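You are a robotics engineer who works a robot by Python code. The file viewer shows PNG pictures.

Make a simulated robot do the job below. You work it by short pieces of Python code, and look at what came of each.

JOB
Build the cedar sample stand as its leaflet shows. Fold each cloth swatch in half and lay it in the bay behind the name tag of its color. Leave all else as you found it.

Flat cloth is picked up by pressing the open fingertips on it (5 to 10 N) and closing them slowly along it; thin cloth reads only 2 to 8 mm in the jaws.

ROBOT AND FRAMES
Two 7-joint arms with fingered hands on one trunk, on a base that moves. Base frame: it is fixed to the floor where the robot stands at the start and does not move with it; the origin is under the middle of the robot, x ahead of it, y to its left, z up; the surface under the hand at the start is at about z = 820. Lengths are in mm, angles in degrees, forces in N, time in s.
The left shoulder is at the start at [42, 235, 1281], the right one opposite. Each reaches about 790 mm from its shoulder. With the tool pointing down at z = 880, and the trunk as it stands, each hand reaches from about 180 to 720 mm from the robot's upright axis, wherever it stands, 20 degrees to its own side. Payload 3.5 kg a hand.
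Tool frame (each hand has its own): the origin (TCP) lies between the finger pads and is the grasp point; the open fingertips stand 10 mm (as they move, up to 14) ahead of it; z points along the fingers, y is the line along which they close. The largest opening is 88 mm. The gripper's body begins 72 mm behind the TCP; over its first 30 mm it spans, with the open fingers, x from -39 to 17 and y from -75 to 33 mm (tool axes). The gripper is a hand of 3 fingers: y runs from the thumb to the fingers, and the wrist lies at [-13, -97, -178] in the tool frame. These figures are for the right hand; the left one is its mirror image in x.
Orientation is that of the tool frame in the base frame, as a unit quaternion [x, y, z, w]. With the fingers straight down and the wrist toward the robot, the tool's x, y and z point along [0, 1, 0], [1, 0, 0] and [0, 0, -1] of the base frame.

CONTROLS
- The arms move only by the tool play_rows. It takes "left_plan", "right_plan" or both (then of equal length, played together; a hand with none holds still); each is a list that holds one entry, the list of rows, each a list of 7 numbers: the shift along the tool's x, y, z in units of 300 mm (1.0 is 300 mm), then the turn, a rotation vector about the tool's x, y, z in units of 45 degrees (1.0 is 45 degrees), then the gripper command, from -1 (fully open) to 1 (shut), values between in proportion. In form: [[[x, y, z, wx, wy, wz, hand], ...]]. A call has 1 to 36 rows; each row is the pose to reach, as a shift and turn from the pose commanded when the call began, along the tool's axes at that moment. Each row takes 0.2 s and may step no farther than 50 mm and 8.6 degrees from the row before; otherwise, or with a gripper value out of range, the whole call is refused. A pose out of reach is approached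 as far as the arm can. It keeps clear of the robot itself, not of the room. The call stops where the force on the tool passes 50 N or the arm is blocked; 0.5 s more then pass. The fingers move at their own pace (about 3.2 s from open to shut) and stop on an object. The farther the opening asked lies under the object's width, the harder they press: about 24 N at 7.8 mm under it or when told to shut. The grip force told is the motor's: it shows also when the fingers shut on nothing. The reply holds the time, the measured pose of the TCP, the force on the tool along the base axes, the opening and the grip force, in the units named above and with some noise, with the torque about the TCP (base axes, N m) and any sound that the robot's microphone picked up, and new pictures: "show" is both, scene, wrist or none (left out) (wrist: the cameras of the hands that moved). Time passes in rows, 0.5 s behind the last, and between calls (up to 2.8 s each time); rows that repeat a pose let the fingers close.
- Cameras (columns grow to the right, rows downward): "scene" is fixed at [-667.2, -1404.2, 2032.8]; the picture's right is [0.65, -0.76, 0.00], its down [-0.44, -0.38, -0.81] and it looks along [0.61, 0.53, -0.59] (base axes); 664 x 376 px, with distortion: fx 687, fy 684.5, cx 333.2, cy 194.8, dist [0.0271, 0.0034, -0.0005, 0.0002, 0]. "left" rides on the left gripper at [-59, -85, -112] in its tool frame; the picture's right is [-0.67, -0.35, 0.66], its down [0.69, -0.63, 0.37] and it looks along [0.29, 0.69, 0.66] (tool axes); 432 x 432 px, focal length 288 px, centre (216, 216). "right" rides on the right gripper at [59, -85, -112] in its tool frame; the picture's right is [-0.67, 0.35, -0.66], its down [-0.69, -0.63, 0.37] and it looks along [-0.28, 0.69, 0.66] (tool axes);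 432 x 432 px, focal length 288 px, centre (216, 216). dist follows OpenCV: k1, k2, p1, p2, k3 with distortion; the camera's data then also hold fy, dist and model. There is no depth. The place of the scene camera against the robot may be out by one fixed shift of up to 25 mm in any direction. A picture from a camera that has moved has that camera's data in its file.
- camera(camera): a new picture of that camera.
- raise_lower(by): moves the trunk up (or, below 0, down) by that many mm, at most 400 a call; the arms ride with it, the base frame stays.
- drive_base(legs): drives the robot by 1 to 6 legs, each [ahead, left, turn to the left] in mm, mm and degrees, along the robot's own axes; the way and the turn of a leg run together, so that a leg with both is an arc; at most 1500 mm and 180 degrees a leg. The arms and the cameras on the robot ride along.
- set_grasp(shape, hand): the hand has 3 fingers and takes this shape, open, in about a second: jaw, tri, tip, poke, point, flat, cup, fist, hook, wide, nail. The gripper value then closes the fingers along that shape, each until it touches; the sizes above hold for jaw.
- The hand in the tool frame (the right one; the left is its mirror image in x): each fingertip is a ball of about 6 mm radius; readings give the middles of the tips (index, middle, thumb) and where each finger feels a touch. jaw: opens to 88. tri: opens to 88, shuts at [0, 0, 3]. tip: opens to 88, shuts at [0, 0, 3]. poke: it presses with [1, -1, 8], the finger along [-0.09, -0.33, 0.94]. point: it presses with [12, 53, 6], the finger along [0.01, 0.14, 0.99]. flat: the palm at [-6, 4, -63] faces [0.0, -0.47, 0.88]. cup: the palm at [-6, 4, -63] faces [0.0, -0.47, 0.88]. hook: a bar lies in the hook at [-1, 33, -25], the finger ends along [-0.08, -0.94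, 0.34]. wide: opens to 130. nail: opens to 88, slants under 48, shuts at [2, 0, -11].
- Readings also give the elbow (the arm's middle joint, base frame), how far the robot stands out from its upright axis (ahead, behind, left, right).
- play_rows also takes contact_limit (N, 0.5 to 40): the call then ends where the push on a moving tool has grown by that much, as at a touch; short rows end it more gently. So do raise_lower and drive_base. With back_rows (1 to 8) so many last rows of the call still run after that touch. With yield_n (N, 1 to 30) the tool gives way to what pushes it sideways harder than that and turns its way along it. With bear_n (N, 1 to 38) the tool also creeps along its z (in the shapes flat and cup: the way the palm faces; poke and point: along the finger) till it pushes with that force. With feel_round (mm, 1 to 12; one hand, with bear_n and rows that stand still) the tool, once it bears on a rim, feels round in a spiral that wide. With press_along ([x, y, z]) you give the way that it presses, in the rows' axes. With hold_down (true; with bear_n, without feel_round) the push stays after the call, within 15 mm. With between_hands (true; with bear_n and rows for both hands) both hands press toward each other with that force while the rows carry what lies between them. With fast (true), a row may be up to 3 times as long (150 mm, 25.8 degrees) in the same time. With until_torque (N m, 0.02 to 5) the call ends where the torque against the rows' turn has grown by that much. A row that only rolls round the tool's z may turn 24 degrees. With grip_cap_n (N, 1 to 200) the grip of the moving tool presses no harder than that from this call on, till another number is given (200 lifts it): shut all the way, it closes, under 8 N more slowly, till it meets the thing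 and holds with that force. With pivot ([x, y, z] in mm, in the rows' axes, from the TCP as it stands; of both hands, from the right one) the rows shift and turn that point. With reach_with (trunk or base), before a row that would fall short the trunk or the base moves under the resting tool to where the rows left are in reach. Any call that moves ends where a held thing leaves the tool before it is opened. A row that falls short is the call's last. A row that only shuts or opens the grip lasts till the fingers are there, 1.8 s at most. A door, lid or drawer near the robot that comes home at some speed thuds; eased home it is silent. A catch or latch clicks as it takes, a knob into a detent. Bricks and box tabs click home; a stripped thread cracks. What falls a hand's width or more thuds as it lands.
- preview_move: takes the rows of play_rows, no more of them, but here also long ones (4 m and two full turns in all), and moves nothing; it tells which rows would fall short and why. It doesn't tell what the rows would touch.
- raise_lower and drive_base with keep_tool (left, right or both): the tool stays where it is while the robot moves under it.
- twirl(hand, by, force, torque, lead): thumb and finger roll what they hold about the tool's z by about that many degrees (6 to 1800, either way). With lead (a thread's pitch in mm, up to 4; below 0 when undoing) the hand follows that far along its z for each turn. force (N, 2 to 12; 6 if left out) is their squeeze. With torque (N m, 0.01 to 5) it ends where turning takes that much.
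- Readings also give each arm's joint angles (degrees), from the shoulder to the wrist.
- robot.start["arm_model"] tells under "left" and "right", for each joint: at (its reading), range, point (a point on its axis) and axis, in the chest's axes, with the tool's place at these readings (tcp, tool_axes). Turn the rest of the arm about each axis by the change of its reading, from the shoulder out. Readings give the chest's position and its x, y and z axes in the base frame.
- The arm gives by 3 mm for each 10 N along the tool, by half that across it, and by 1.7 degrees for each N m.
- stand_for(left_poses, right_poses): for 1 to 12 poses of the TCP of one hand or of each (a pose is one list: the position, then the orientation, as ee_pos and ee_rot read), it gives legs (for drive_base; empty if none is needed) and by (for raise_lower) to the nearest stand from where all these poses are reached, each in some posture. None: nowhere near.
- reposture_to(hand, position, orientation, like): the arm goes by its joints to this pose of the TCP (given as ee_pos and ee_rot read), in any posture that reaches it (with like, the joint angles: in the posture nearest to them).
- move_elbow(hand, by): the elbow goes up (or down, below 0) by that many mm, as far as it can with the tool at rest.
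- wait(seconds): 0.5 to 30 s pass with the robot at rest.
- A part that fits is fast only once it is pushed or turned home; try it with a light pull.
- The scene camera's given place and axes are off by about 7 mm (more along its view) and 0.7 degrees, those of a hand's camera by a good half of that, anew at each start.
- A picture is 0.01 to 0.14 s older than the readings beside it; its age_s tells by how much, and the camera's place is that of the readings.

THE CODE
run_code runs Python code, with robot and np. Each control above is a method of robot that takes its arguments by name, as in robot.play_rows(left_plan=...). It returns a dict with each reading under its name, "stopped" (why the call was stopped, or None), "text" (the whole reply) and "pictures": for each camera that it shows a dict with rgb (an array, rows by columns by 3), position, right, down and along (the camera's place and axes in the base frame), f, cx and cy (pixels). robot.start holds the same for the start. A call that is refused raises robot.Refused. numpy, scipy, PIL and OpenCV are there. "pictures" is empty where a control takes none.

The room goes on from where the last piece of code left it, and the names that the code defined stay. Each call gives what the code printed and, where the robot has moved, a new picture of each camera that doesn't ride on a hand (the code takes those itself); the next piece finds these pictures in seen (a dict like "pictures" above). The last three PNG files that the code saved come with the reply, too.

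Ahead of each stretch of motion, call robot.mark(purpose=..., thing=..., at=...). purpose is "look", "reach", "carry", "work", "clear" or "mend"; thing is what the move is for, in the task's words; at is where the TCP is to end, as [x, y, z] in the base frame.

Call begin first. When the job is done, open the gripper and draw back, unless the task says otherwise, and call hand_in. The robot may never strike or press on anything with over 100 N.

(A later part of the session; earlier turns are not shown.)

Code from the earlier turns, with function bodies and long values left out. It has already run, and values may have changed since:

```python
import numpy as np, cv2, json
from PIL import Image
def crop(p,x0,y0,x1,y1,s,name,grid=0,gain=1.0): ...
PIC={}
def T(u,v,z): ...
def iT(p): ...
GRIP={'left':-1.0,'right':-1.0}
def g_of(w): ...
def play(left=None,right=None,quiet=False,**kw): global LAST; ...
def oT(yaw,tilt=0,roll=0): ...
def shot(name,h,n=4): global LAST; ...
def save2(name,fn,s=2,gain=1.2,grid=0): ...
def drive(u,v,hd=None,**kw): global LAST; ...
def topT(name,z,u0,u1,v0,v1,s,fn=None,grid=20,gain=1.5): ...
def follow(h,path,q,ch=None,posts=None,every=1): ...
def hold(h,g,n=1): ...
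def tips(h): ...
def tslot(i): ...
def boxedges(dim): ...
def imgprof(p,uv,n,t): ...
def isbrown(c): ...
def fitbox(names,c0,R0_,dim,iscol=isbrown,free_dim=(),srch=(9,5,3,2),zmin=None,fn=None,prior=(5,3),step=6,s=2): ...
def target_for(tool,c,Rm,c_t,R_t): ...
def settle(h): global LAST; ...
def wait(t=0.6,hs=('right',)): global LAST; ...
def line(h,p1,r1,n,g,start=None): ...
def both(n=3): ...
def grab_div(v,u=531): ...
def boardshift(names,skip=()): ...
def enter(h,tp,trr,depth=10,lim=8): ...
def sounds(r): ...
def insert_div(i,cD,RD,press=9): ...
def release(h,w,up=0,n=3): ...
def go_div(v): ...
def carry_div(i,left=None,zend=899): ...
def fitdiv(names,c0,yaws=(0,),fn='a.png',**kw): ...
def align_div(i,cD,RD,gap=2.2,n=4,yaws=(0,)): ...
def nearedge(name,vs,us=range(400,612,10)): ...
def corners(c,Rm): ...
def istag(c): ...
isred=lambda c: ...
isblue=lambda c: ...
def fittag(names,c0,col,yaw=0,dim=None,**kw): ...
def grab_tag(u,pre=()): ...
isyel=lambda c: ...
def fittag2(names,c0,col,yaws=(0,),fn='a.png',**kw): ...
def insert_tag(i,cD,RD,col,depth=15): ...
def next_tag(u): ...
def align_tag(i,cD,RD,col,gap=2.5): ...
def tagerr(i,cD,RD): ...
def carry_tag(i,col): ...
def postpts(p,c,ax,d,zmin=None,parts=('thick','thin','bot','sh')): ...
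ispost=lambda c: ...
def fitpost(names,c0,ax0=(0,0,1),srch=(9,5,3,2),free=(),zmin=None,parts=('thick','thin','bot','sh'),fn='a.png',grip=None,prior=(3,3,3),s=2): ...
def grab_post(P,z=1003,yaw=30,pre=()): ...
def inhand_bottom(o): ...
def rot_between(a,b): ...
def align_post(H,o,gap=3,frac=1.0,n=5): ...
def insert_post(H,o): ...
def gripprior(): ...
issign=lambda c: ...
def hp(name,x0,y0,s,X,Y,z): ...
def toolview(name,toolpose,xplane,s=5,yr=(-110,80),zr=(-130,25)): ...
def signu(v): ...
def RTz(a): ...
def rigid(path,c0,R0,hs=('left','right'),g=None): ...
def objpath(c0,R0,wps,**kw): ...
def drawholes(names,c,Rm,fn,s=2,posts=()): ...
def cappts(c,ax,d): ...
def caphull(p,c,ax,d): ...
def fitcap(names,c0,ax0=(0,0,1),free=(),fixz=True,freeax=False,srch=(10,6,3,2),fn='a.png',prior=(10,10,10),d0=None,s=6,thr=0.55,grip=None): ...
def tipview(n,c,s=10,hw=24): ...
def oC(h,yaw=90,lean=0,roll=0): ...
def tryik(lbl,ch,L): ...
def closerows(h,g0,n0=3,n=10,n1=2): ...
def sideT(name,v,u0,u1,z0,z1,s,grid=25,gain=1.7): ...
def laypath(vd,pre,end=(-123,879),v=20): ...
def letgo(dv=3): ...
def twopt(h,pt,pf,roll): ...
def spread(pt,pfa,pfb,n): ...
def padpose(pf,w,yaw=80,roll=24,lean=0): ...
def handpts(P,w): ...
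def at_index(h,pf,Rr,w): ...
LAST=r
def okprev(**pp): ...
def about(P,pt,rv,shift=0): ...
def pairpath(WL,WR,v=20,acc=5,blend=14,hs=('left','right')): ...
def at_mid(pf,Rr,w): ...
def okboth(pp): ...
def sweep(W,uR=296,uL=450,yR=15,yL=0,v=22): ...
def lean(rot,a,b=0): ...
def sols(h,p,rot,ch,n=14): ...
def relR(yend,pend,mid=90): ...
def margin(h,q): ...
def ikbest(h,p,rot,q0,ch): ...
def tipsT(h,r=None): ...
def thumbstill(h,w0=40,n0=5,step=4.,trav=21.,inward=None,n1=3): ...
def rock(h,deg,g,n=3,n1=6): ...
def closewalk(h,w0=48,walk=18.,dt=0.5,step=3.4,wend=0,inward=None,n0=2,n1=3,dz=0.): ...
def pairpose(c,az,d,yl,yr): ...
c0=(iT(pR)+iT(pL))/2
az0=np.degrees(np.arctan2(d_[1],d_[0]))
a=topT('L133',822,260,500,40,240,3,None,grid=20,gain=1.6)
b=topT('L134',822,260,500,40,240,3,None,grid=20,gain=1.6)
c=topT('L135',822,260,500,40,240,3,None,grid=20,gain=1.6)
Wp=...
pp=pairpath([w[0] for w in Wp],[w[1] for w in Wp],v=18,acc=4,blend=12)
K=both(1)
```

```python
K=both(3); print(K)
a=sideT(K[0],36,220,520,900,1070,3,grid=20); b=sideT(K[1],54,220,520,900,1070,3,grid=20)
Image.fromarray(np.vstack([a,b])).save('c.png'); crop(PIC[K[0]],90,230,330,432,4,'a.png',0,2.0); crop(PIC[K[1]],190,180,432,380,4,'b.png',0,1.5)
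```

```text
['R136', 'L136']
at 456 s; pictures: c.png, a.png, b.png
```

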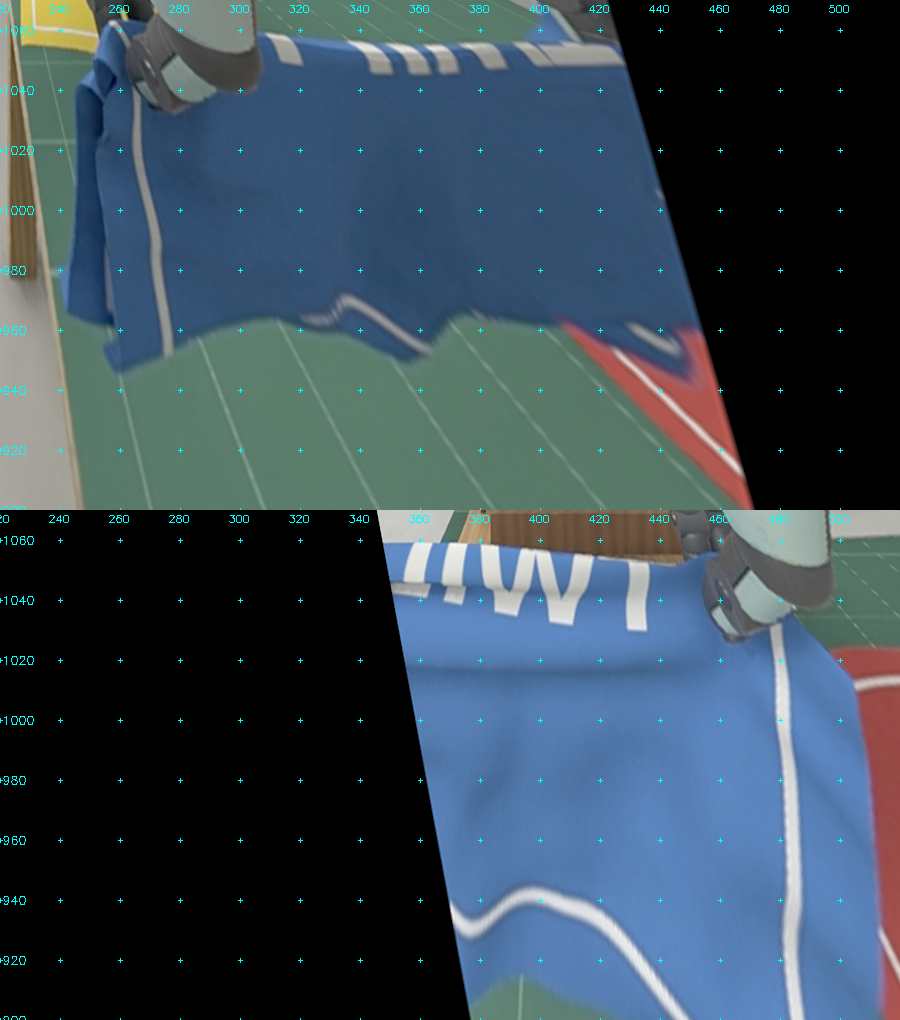

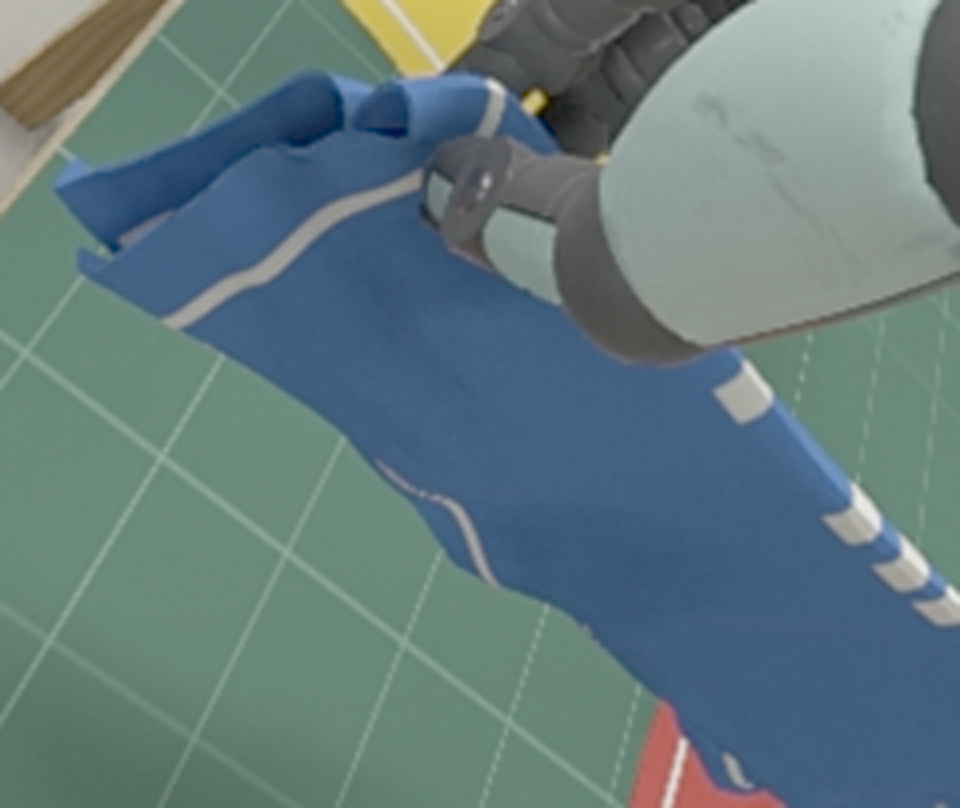

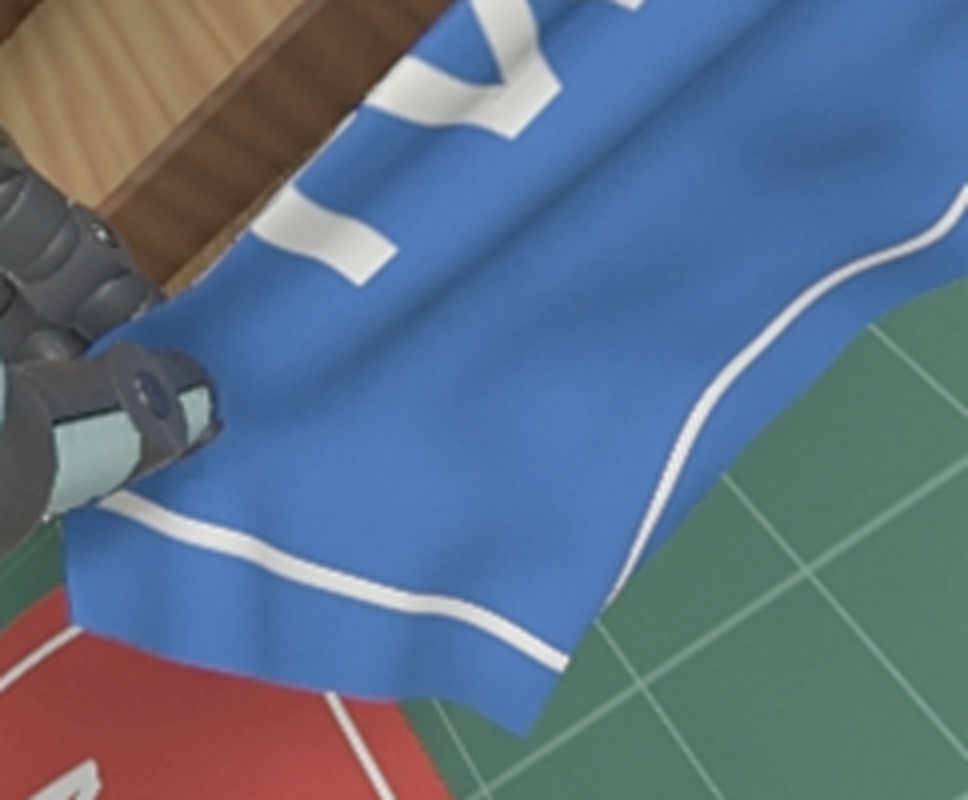

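```python
robot.mark(purpose='carry',thing='blue swatch',at=[float(x) for x in T(363,-407,1040)])
r=drive(35,-480)
K=both(2); print(K); shot('S21','scene',3)
save2(K[0],'a.png',2,1.5); save2(K[1],'b.png',2,1.5); crop(PIC['S21'],230,90,450,300,4,'c.png',0,1.4)
```

```text
t 459.1 stopped: None
  left T [ 557.7 -384.2 1036.3] yaw -89.18 zax [-0.006 -0.    -1.   ] F [-2.   0.8  0.8] Tq [ 0.04 -0.15 -0.13] w 2.2 gf 14.0 q [  77.   43.  -35.   88.  131. -106.    1.]
  right T [ 364.4 -388.3 1040.2] yaw 91.27 zax [-0.004 -0.    -1.   ] F [ 0.1 -3.2 -0.6] Tq [ 0.28  0.11 -0.13] w 7.0 gf 14.7 q [108.  43. -72. 120. 114. -60.  29.]
robot T [  34.9 -469.6    0. ] -5.2 chest [  58.8 -468.2 1129.1] [0.9821, -0.0898, -0.1658]
['R137', 'L137']
at 460 s; pictures: scene, a.png, b.png, c.png
```

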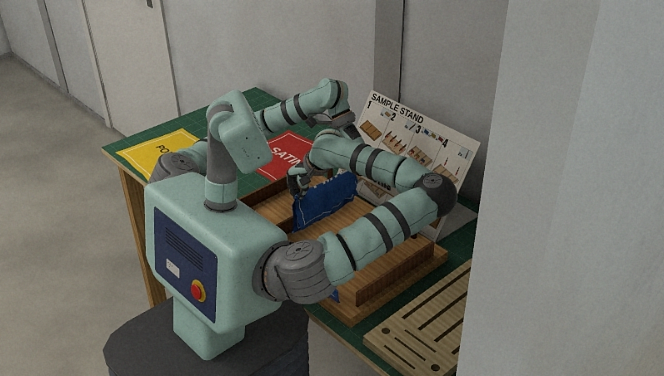

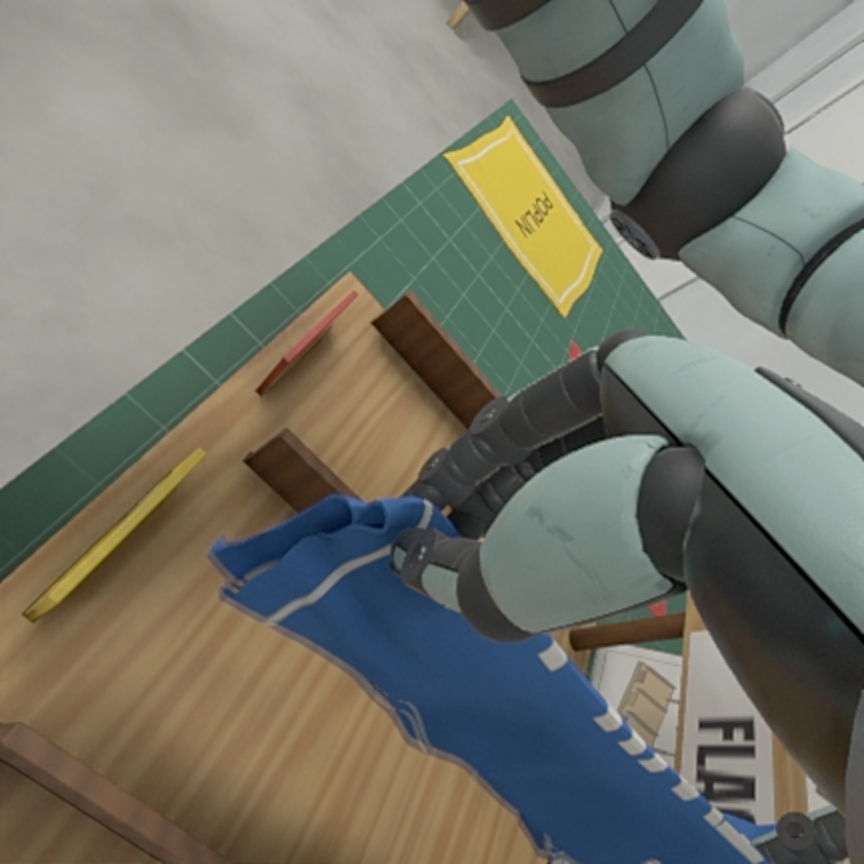

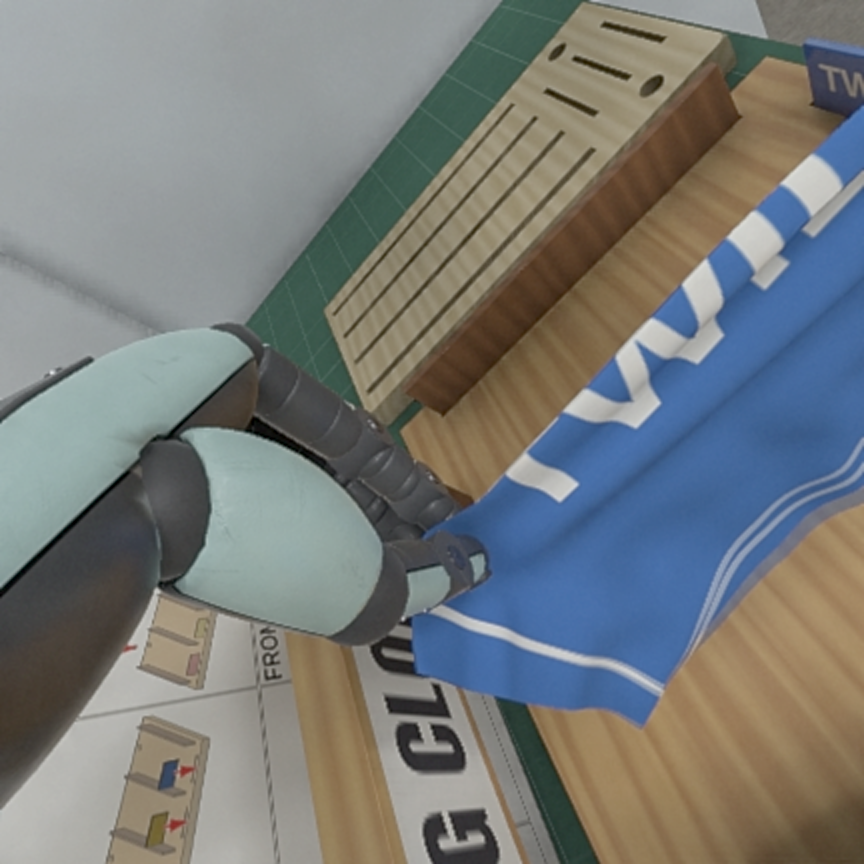

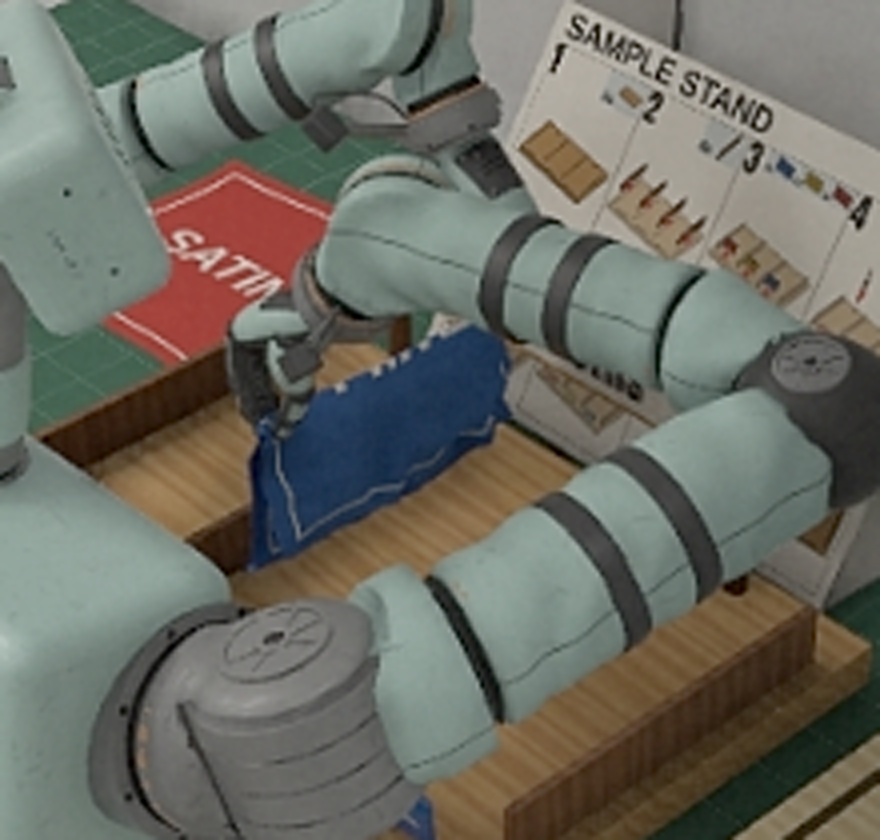

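```python
UH={'left':557.5,'right':365.}
Wl=[(62,1006),(48,972),(0,954),(-40,924),(-78,896),(-115,877)]
pp=pairpath([(T(UH['left'],-459+a,z),oC('left')) for a,z in Wl],[(T(UH['right'],-459+a,z),oC('right')) for a,z in Wl],v=19,acc=5,blend=14); print(len(pp['left']))
assert okboth(pp)
q=follow('left',pp['left'],np.array(LAST['left_joint angles']),None,None,4); q=follow('right',pp['right'],np.array(LAST['right_joint angles']),None,None,4)
robot.mark(purpose='carry',thing='blue swatch',at=[float(x) for x in pp['right'][-1][0]])
r=play(**pp,contact_limit=None) if False else play(**pp)
K=both(3); print(K); shot('S22','scene',3)
save2(K[0],'a.png',2,1.5); save2(K[1],'b.png',2,1.5); crop(PIC['S22'],260,140,480,340,4,'c.png',0,1.4)
```

```text
17
    [ 558. -386. 1032.] [  77.   42.  -36.   87.  130. -106.    0.] 0.0 elbow [ 386. -107. 1085.] clear 526
    [ 557. -409.  979.] [  72.   38.  -37.   87.  122. -101.   -3.] 0.0 elbow [ 384. -122. 1049.] clear 491
    [ 558. -473.  944.] [ 72.  28. -40.  83. 112. -96.  -4.] 0.0 elbow [ 392. -169. 1031.] clear 431
    [ 557. -533.  900.] [ 72.  18. -43.  74. 103. -90.  -8.] 0.0 elbow [ 391. -220. 1013.] clear 376
    [ 558. -574.  877.] [ 74.  11. -44.  66.  99. -86. -11.] 0.0 elbow [ 389. -259. 1010.] clear 343
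    [ 364. -390. 1035.] [107.  43. -72. 121. 113. -60.  29.] 0.0 elbow [ 406. -772. 1217.] clear 165
    [ 365. -409.  979.] [ 99.  45. -76. 125. 101. -57.  31.] 0.0 elbow [ 407. -791. 1181.] clear 145
    [ 365. -473.  944.] [ 91.  56. -77. 133.  98. -54.  23.] 0.0 elbow [ 381. -855. 1157.] clear 125
    [ 365. -533.  900.] [ 81.  67. -79. 136.  95. -49.  10.] 0.0 elbow [ 341. -908. 1135.] clear 77
    [ 365. -574.  877.] [ 75.  74. -80. 136.  97. -46.  -2.] 0.0 elbow [ 308. -939. 1133.] clear 54
t 464.8 stopped: None
  left T [ 557.9 -572.7  876.9] yaw -89.98 zax [ 0.004  0.002 -1.   ] F [ 0.3  2.  -0.4] Tq [-0.05  0.12 -0.14] w 2.2 gf 13.8 q [ 74.  12. -45.  67.  99. -85. -11.]
  right T [ 365.4 -572.8  876.6] yaw 89.90 zax [ 0.004 -0.004 -1.   ] F [-1.2 -0.   1.1] Tq [-0.3  -0.03 -0.11] w 7.0 gf 14.1 q [ 75.  73. -79. 137.  95. -46.   1.]
   left joints allow a turn about the tool's z of [40.0, -130.0]
   right joints allow a turn about the tool's z of [20.0, -240.0]
['R138', 'L138']
at 465 s; pictures: scene, a.png, b.png, c.png
```

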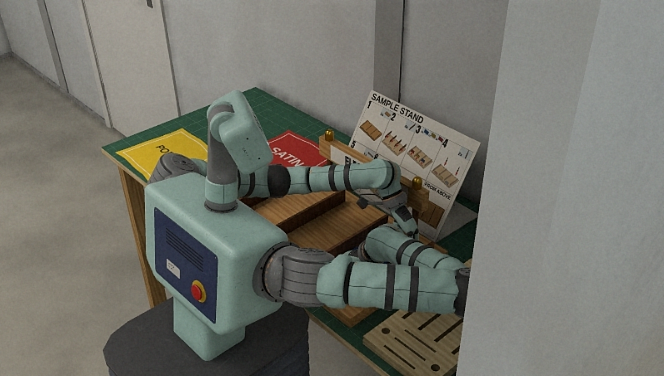

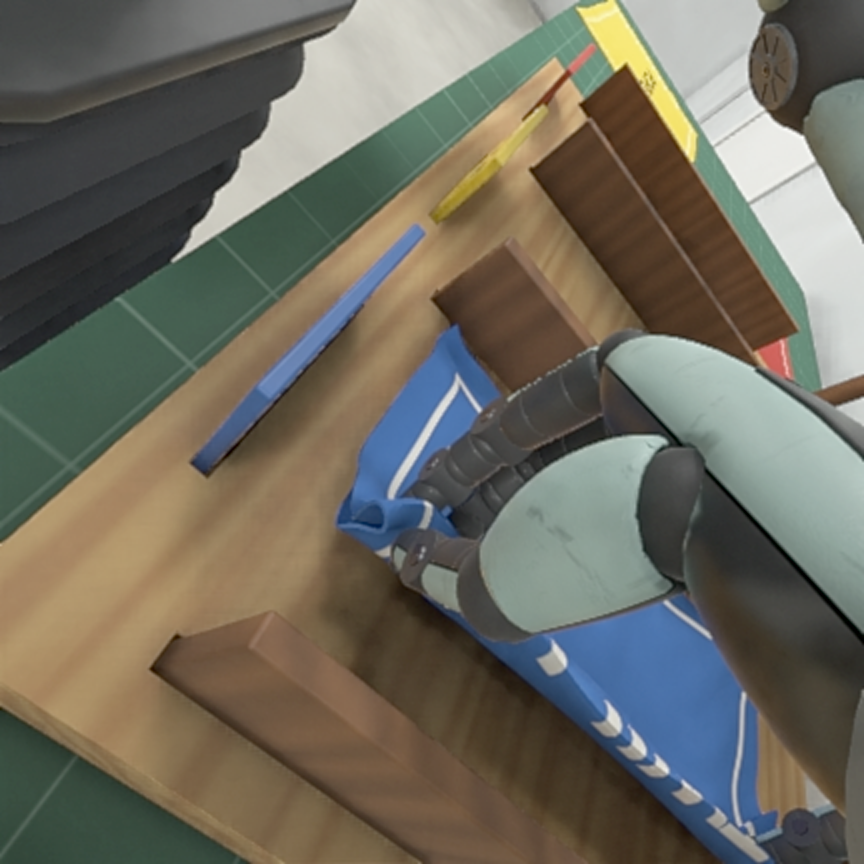

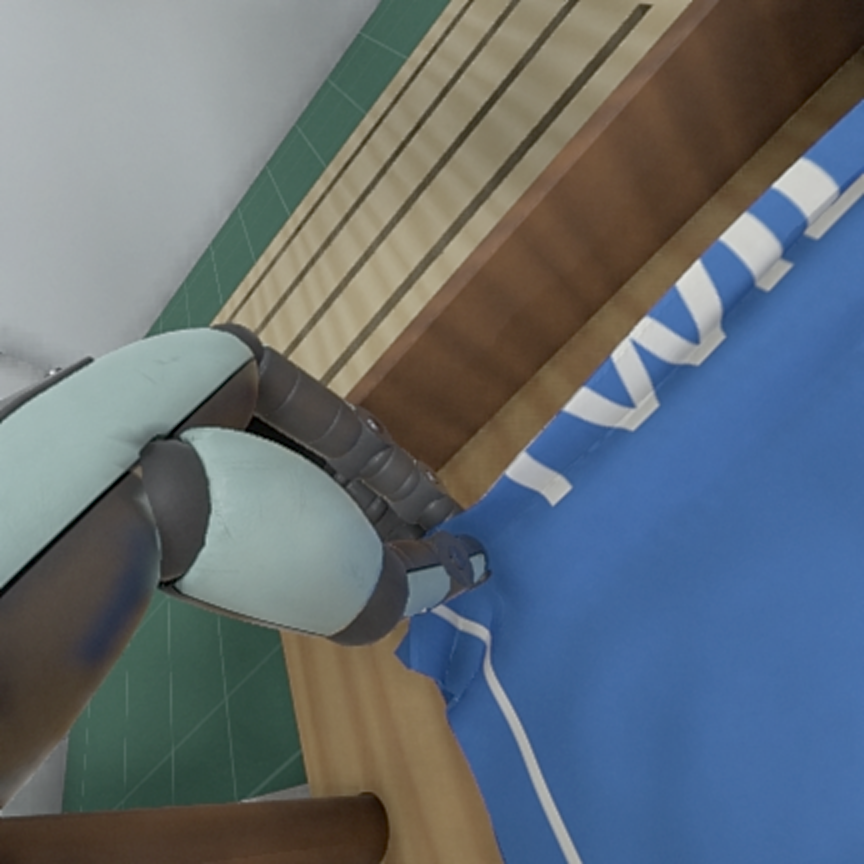

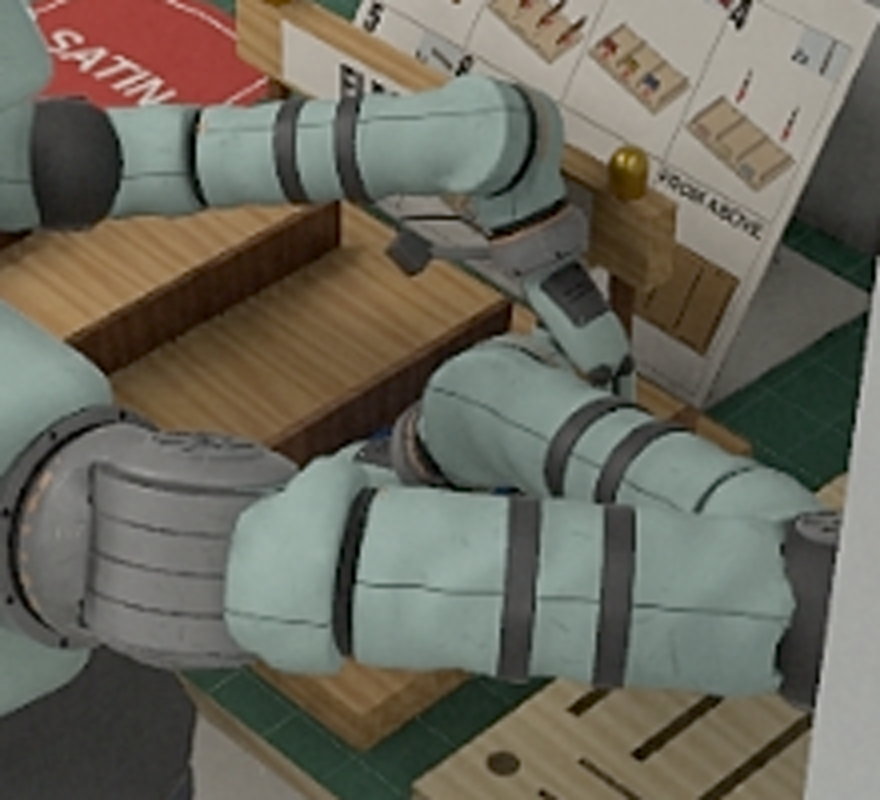

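```python
a=topT(K[0],854,300,640,-640,-430,2.6,None,grid=20,gain=1.6); b=topT(K[1],854,300,640,-640,-430,2.6,None,grid=20,gain=1.6)
Image.fromarray(np.hstack([a,b])).save('c.png'); crop(PIC[K[0]],150,140,310,300,6,'a.png',0,1.7)
```

```text
at 465 s; pictures: c.png, a.png
```

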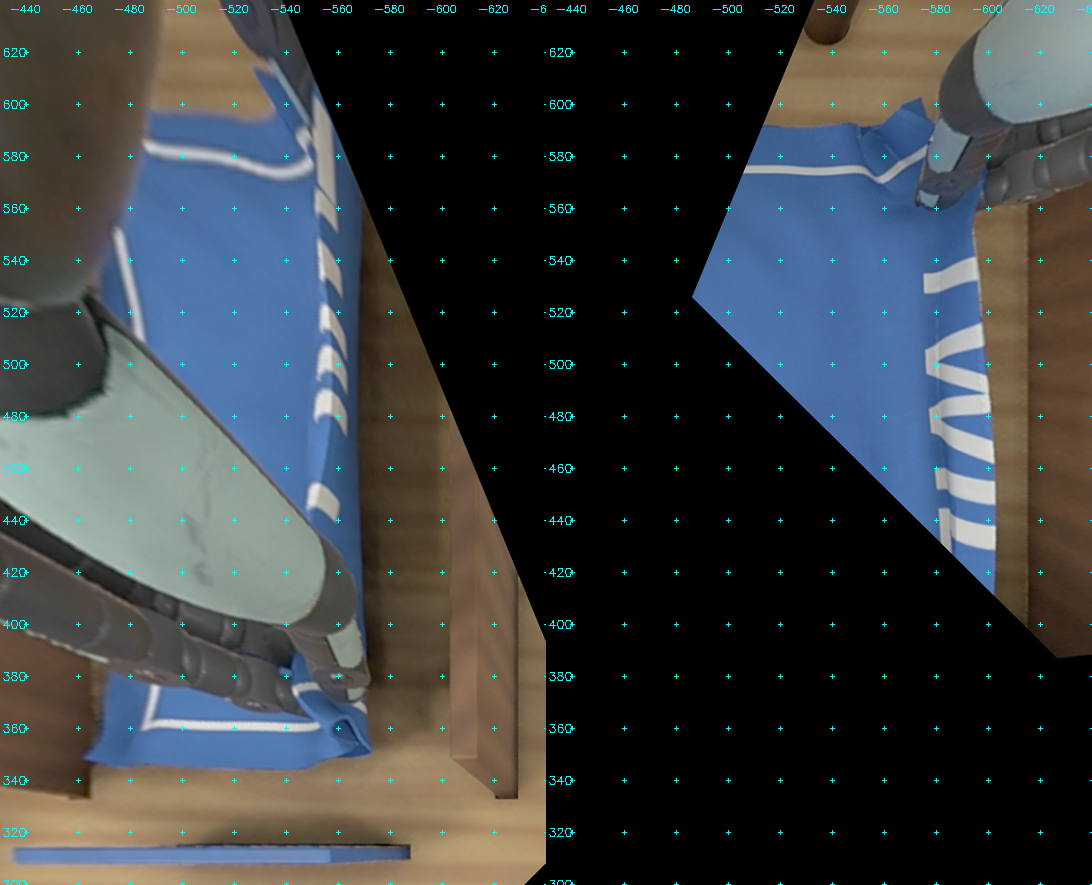

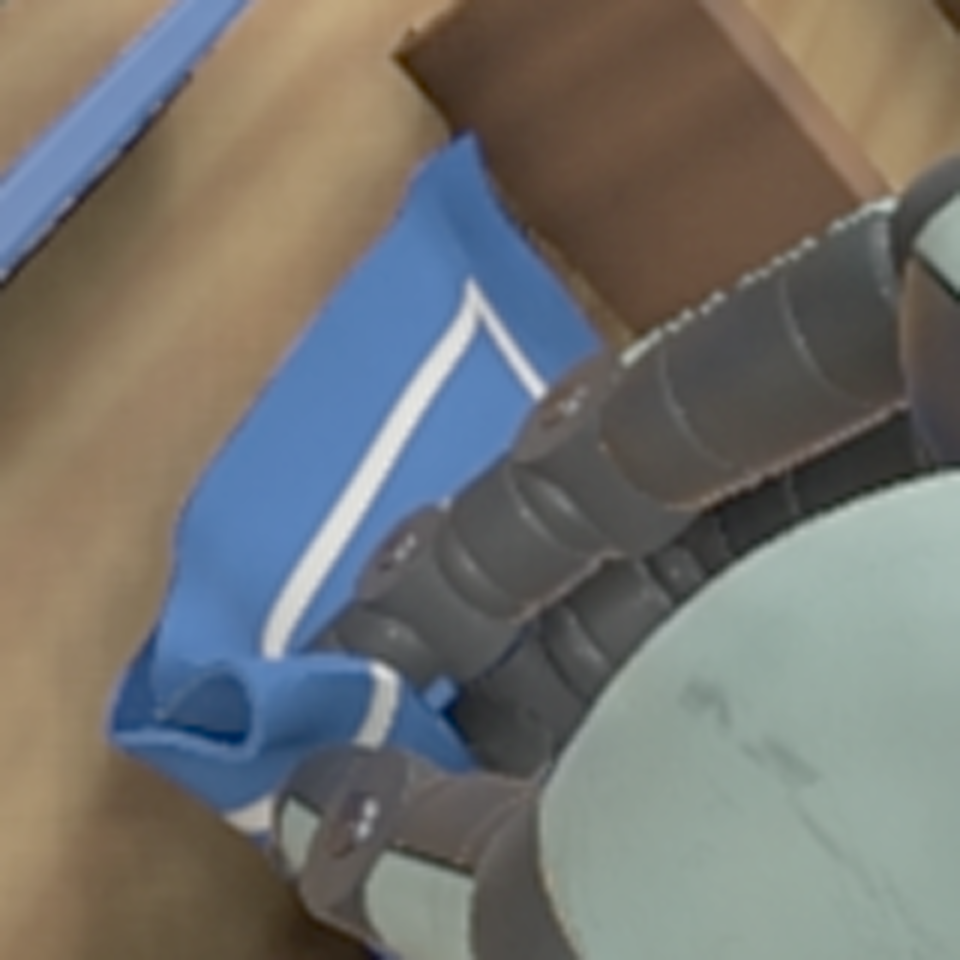

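```python
pp=letgo(dv=-4)
for h in pp: pp[h]=[(p,q,min(g,1) if g>g_of(48) else g_of(48)) for p,q,g in pp[h]]
assert okboth(pp)
robot.mark(purpose='clear',thing='blue swatch',at=[float(x) for x in pp['right'][-1][0]])
r=play(**pp)
K=both(3); print(K); shot('S23','scene',3)
a=topT(K[0],855,300,640,-640,-430,2.6,None,grid=20,gain=1.6); b=topT(K[1],855,300,640,-640,-430,2.6,None,grid=20,gain=1.6)
Image.fromarray(np.hstack([a,b])).save('c.png'); save2(K[0],'a.png',2,1.5); save2(K[1],'b.png',2,1.5)
```

```text
t 467.5 stopped: None
  left T [ 546.8 -540.5  998.6] yaw -89.98 zax [ 0.004  0.    -1.   ] F [0.2 1.6 0. ] Tq [-0.21  0.07 -0.15] w 45.9 gf 0.0 q [ 82.  21. -41.  78. 113. -98.   4.]
  right T [ 354.6 -540.3  998.3] yaw 89.79 zax [ 0.004 -0.006 -1.   ] F [-1.2 -1.3  0. ] Tq [ 0.15  0.05 -0.06] w 47.0 gf 0.0 q [ 94.  74. -72. 140. 117. -56.  11.]
   left joints allow a turn about the tool's z of [60.0, -140.0]
   right joints allow a turn about the tool's z of [10.0, -70.0]
['R139', 'L139']
at 467 s; pictures: scene, c.png, a.png, b.png
```

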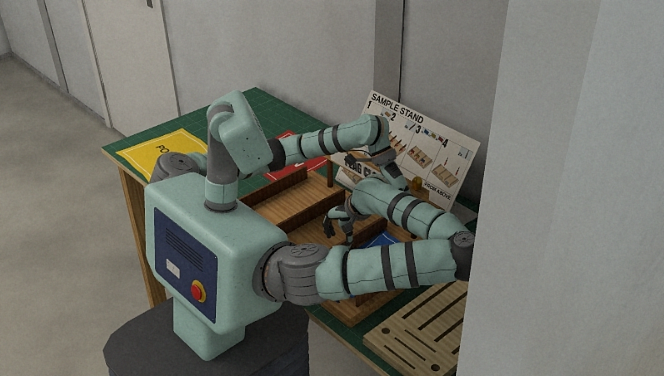

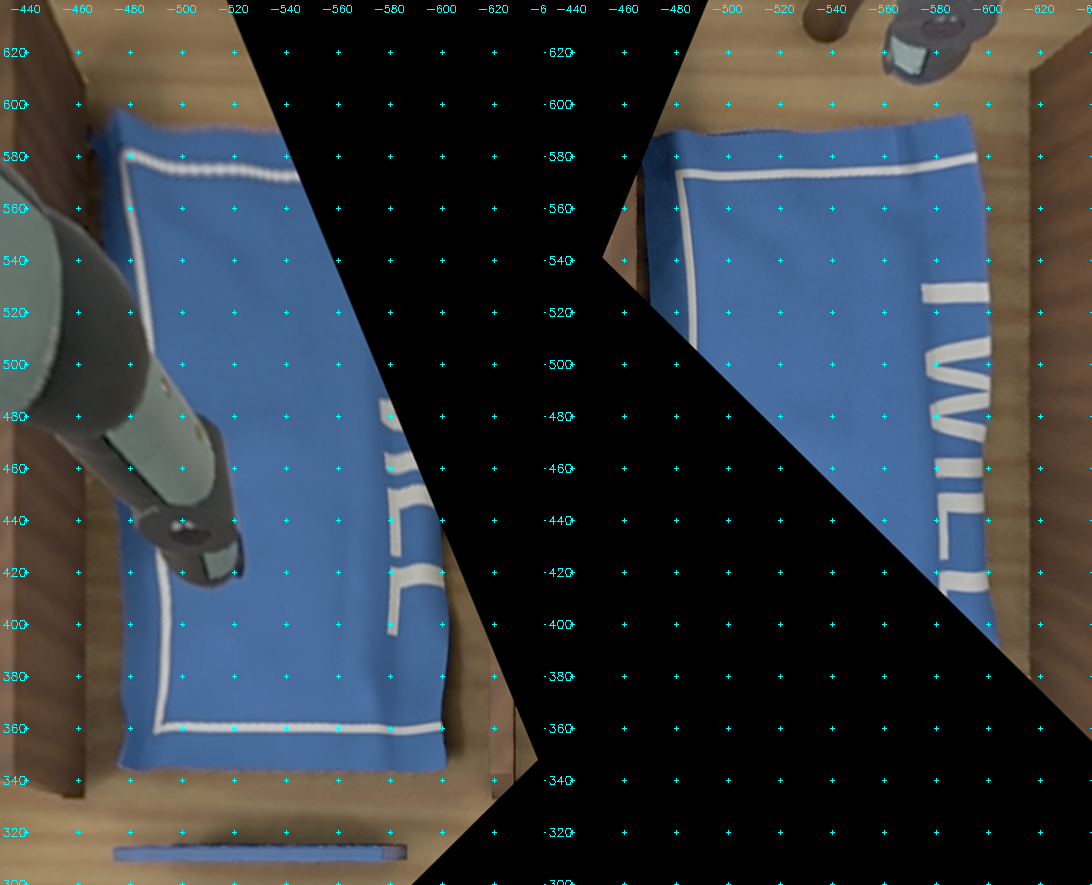

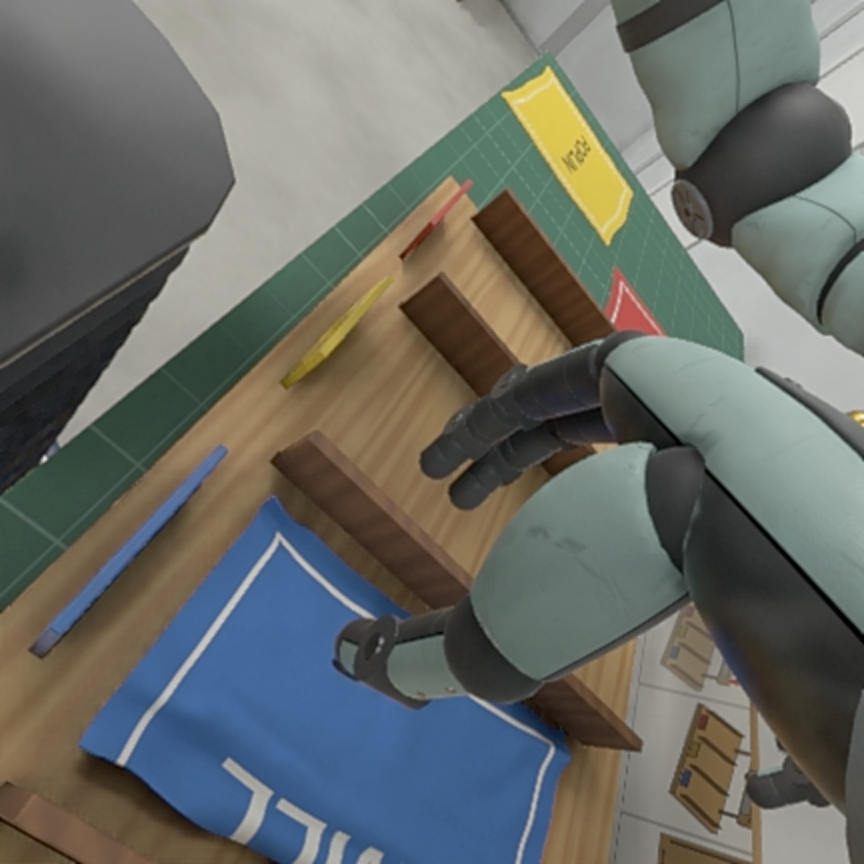

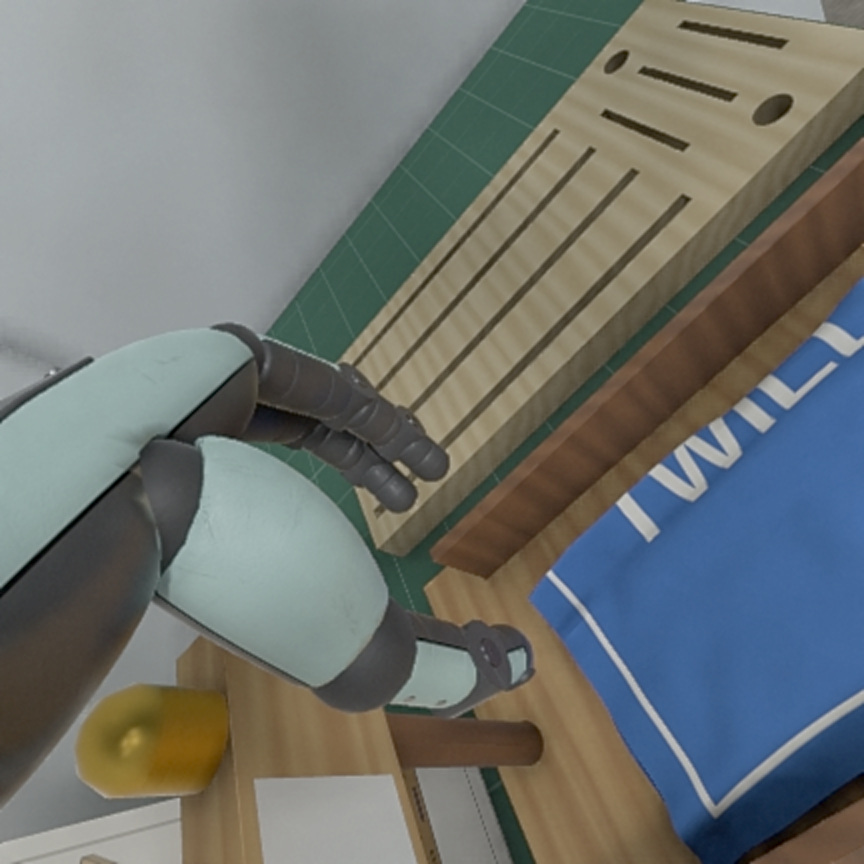

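```python
robot.mark(purpose='reach',thing='yellow swatch',at=[float(x) for x in T(305,280,998)])
r=drive(-15,350)
K=both(3); print(K); shot('S24','scene',4)
a=topT(K[0],821,240,560,180,500,2.4,None,grid=20,gain=1.3); b=topT(K[1],821,240,560,180,500,2.4,None,grid=20,gain=1.3)
Image.fromarray(np.hstack([a,b])).save('c.png'); crop(PIC['S24'],200,100,480,340,4,'a.png',0,1.4); topT('S24',855,280,680,-660,-80,2,'b.png',grid=20,gain=1.5);
```

```text
t 472.3 stopped: None
  left T [497.2 272.6 998.6] yaw -90.79 zax [ 0.004  0.002 -1.   ] F [-0.8  2.7 -0.2] Tq [-0.21 -0.08 -0.15] w 45.9 gf 0.1 q [ 82.  21. -41.  78. 113. -98.   4.]
  right T [304.  274.9 998.9] yaw 89.09 zax [ 0.004 -0.004 -1.   ] F [-2.2 -2.   0.8] Tq [ 0.23 -0.05 -0.25] w 47.0 gf 0.1 q [ 94.  74. -72. 140. 117. -56.  11.]
robot T [-10.3 351.6   0. ] -6.1 chest [   9.1  351.1 1129. ] [0.9808, -0.1029, -0.1655]
['R140', 'L140']
at 472 s; pictures: scene, c.png, a.png, b.png
```

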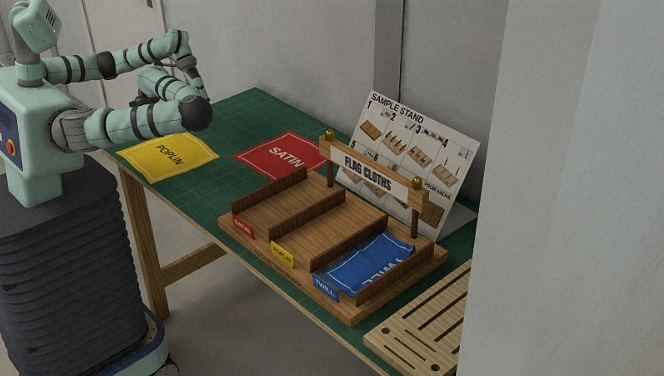

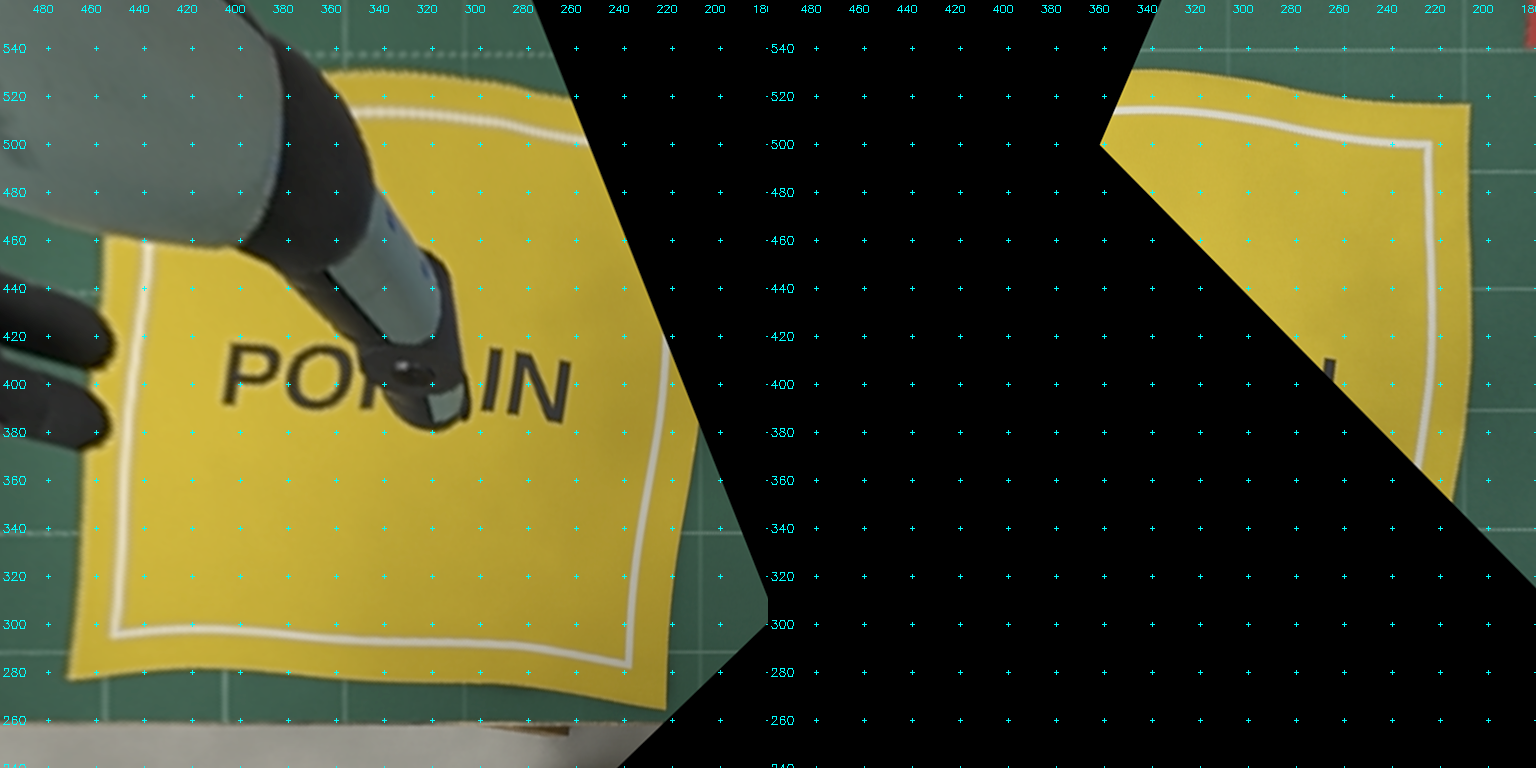

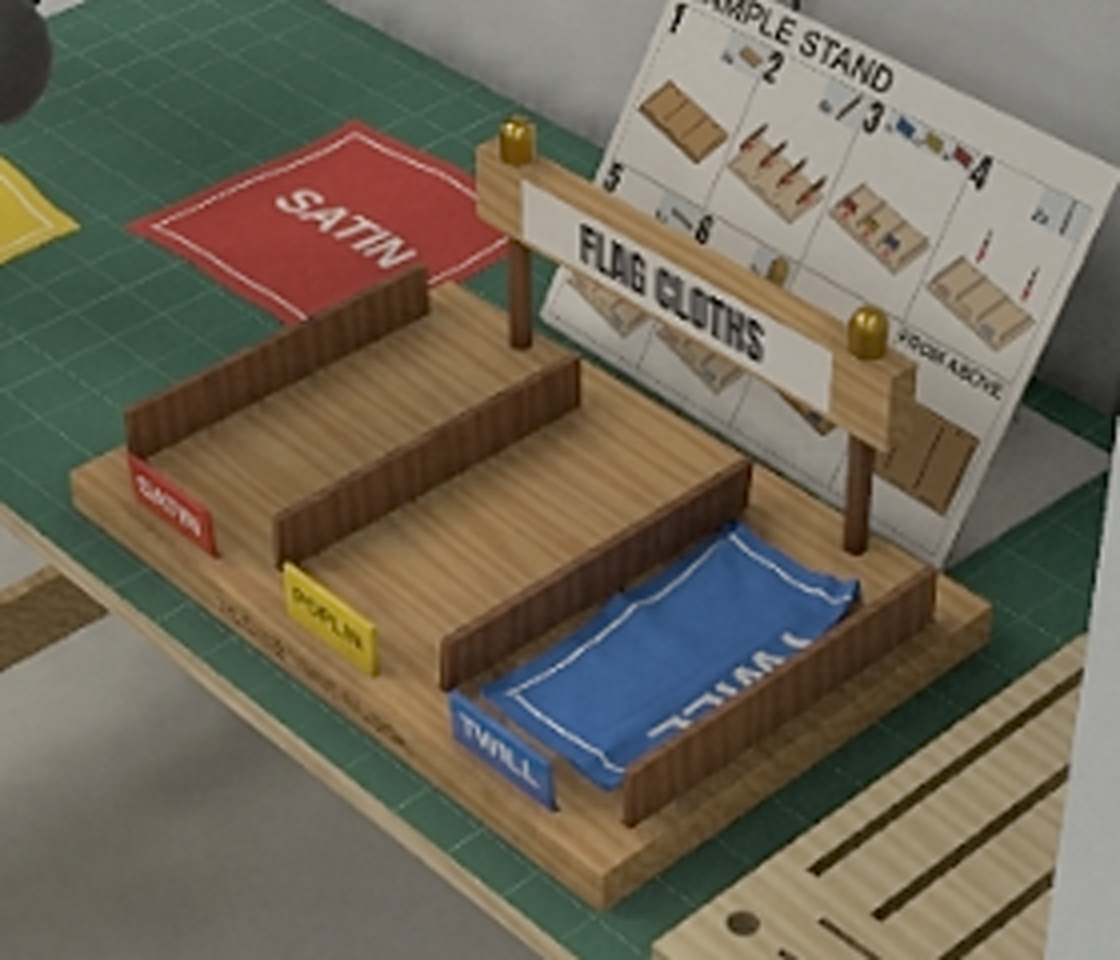

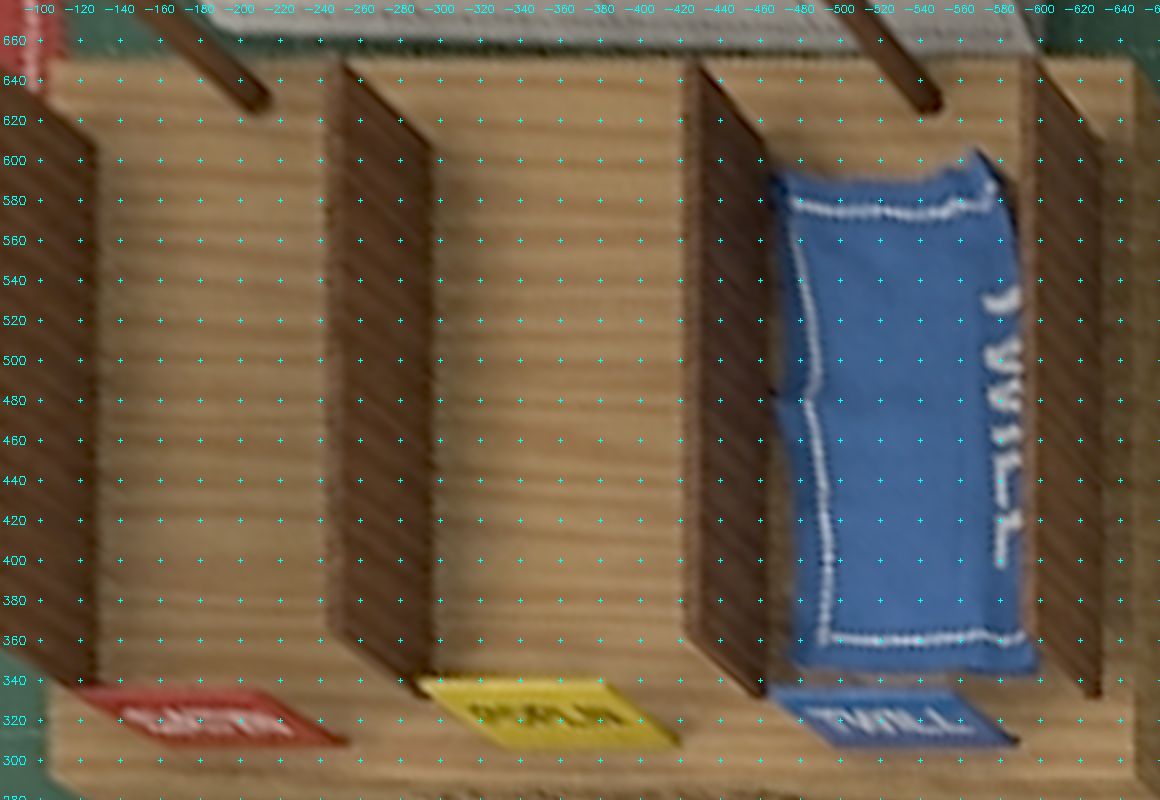

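```python
def oP(h,tilt=0.2,dy=0): return oT((90 if h=='right' else -90)+dy,tilt)
PL,PR=T(501,340.5,831.5),T(302.5,347,831.5)
pp=pairpath([(PL+T(0,-4,50),oP('left')),(PL,oP('left'))],[(PR+T(0,-4,50),oP('right')),(PR,oP('right'))],v=26,acc=5,blend=20); print(len(pp['left']))
assert okboth(pp)
robot.mark(purpose='reach',thing='yellow swatch',at=[float(x) for x in PR])
r=play(**pp); F0={h:(iT(r[h+'_wrist_force']),iT(r[h+'_torque'])) for h in pp}
robot.mark(purpose='work',thing='yellow swatch',at=[float(x) for x in PR])
r=play(left=hold('left',GRIP['left'],8),right=hold('right',GRIP['right'],8),bear_n=9); tips('left'); tips('right')
K=both(3); print(K); KY0=K
a=topT(K[0],821,240,560,180,500,2.4,None,grid=20,gain=1.3); b=topT(K[1],821,240,560,180,500,2.4,None,grid=20,gain=1.3)
Image.fromarray(np.hstack([a,b])).save('c.png')
```

```text
12
t 475.1 stopped: None
  left T [500.7 340.1 831.6] yaw -89.87 zax [-0.004 -0.006 -1.   ] F [-0.4  2.6  1. ] Tq [-0.15 -0.06  0.04] w 45.9 gf 0.1 q [ 60.  24. -42.  80. 100. -87. -15.]
  right T [302.9 346.6 831.8] yaw 90.13 zax [-0.     0.002 -1.   ] F [-0.3 -3.2  1.5] Tq [ 0.14 -0.04  0.13] w 47.0 gf 0.0 q [ 76.  49. -84. 129.  75. -51.  24.]
   left joints allow a turn about the tool's z of [70.0, -130.0]
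   right joints allow a turn about the tool's z of [80.0, -260.0]
t 477.2 stopped: None
  left T [500.9 339.9 830.5] yaw -89.87 zax [ 0.    -0.006 -1.   ] F [0.4 0.5 9.4] Tq [ 0.22  0.   -0.12] w 48.3 gf 6.2 q [ 60.  24. -42.  80. 100. -87. -15.]
  right T [302.3 347.8 830.4] yaw 90.02 zax [-0.     0.004 -1.   ] F [-2.4 -1.3  7.3] Tq [ 0.4  -0.21 -0.17] w 48.6 gf 4.3 q [ 76.  48. -84. 128.  75. -51.  24.]
   left_mean force [0.32, 0.13, 7.97]
   right_mean force [-1.08, -2.11, 7.11]
   left joints allow a turn about the tool's z of [70.0, -130.0]
   right joints allow a turn about the tool's z of [80.0, -260.0]
left tips [[-5.2, 29.0, 3.5], [9.3, 29.5, 3.5], [0.5, -30.4, 2.7]] []
right tips [[5.0, 29.1, 4.2], [-8.8, 28.9, 3.2], [-0.2, -30.9, 2.6]] []
['R141', 'L141']
at 477 s; pictures: scene, c.png
```

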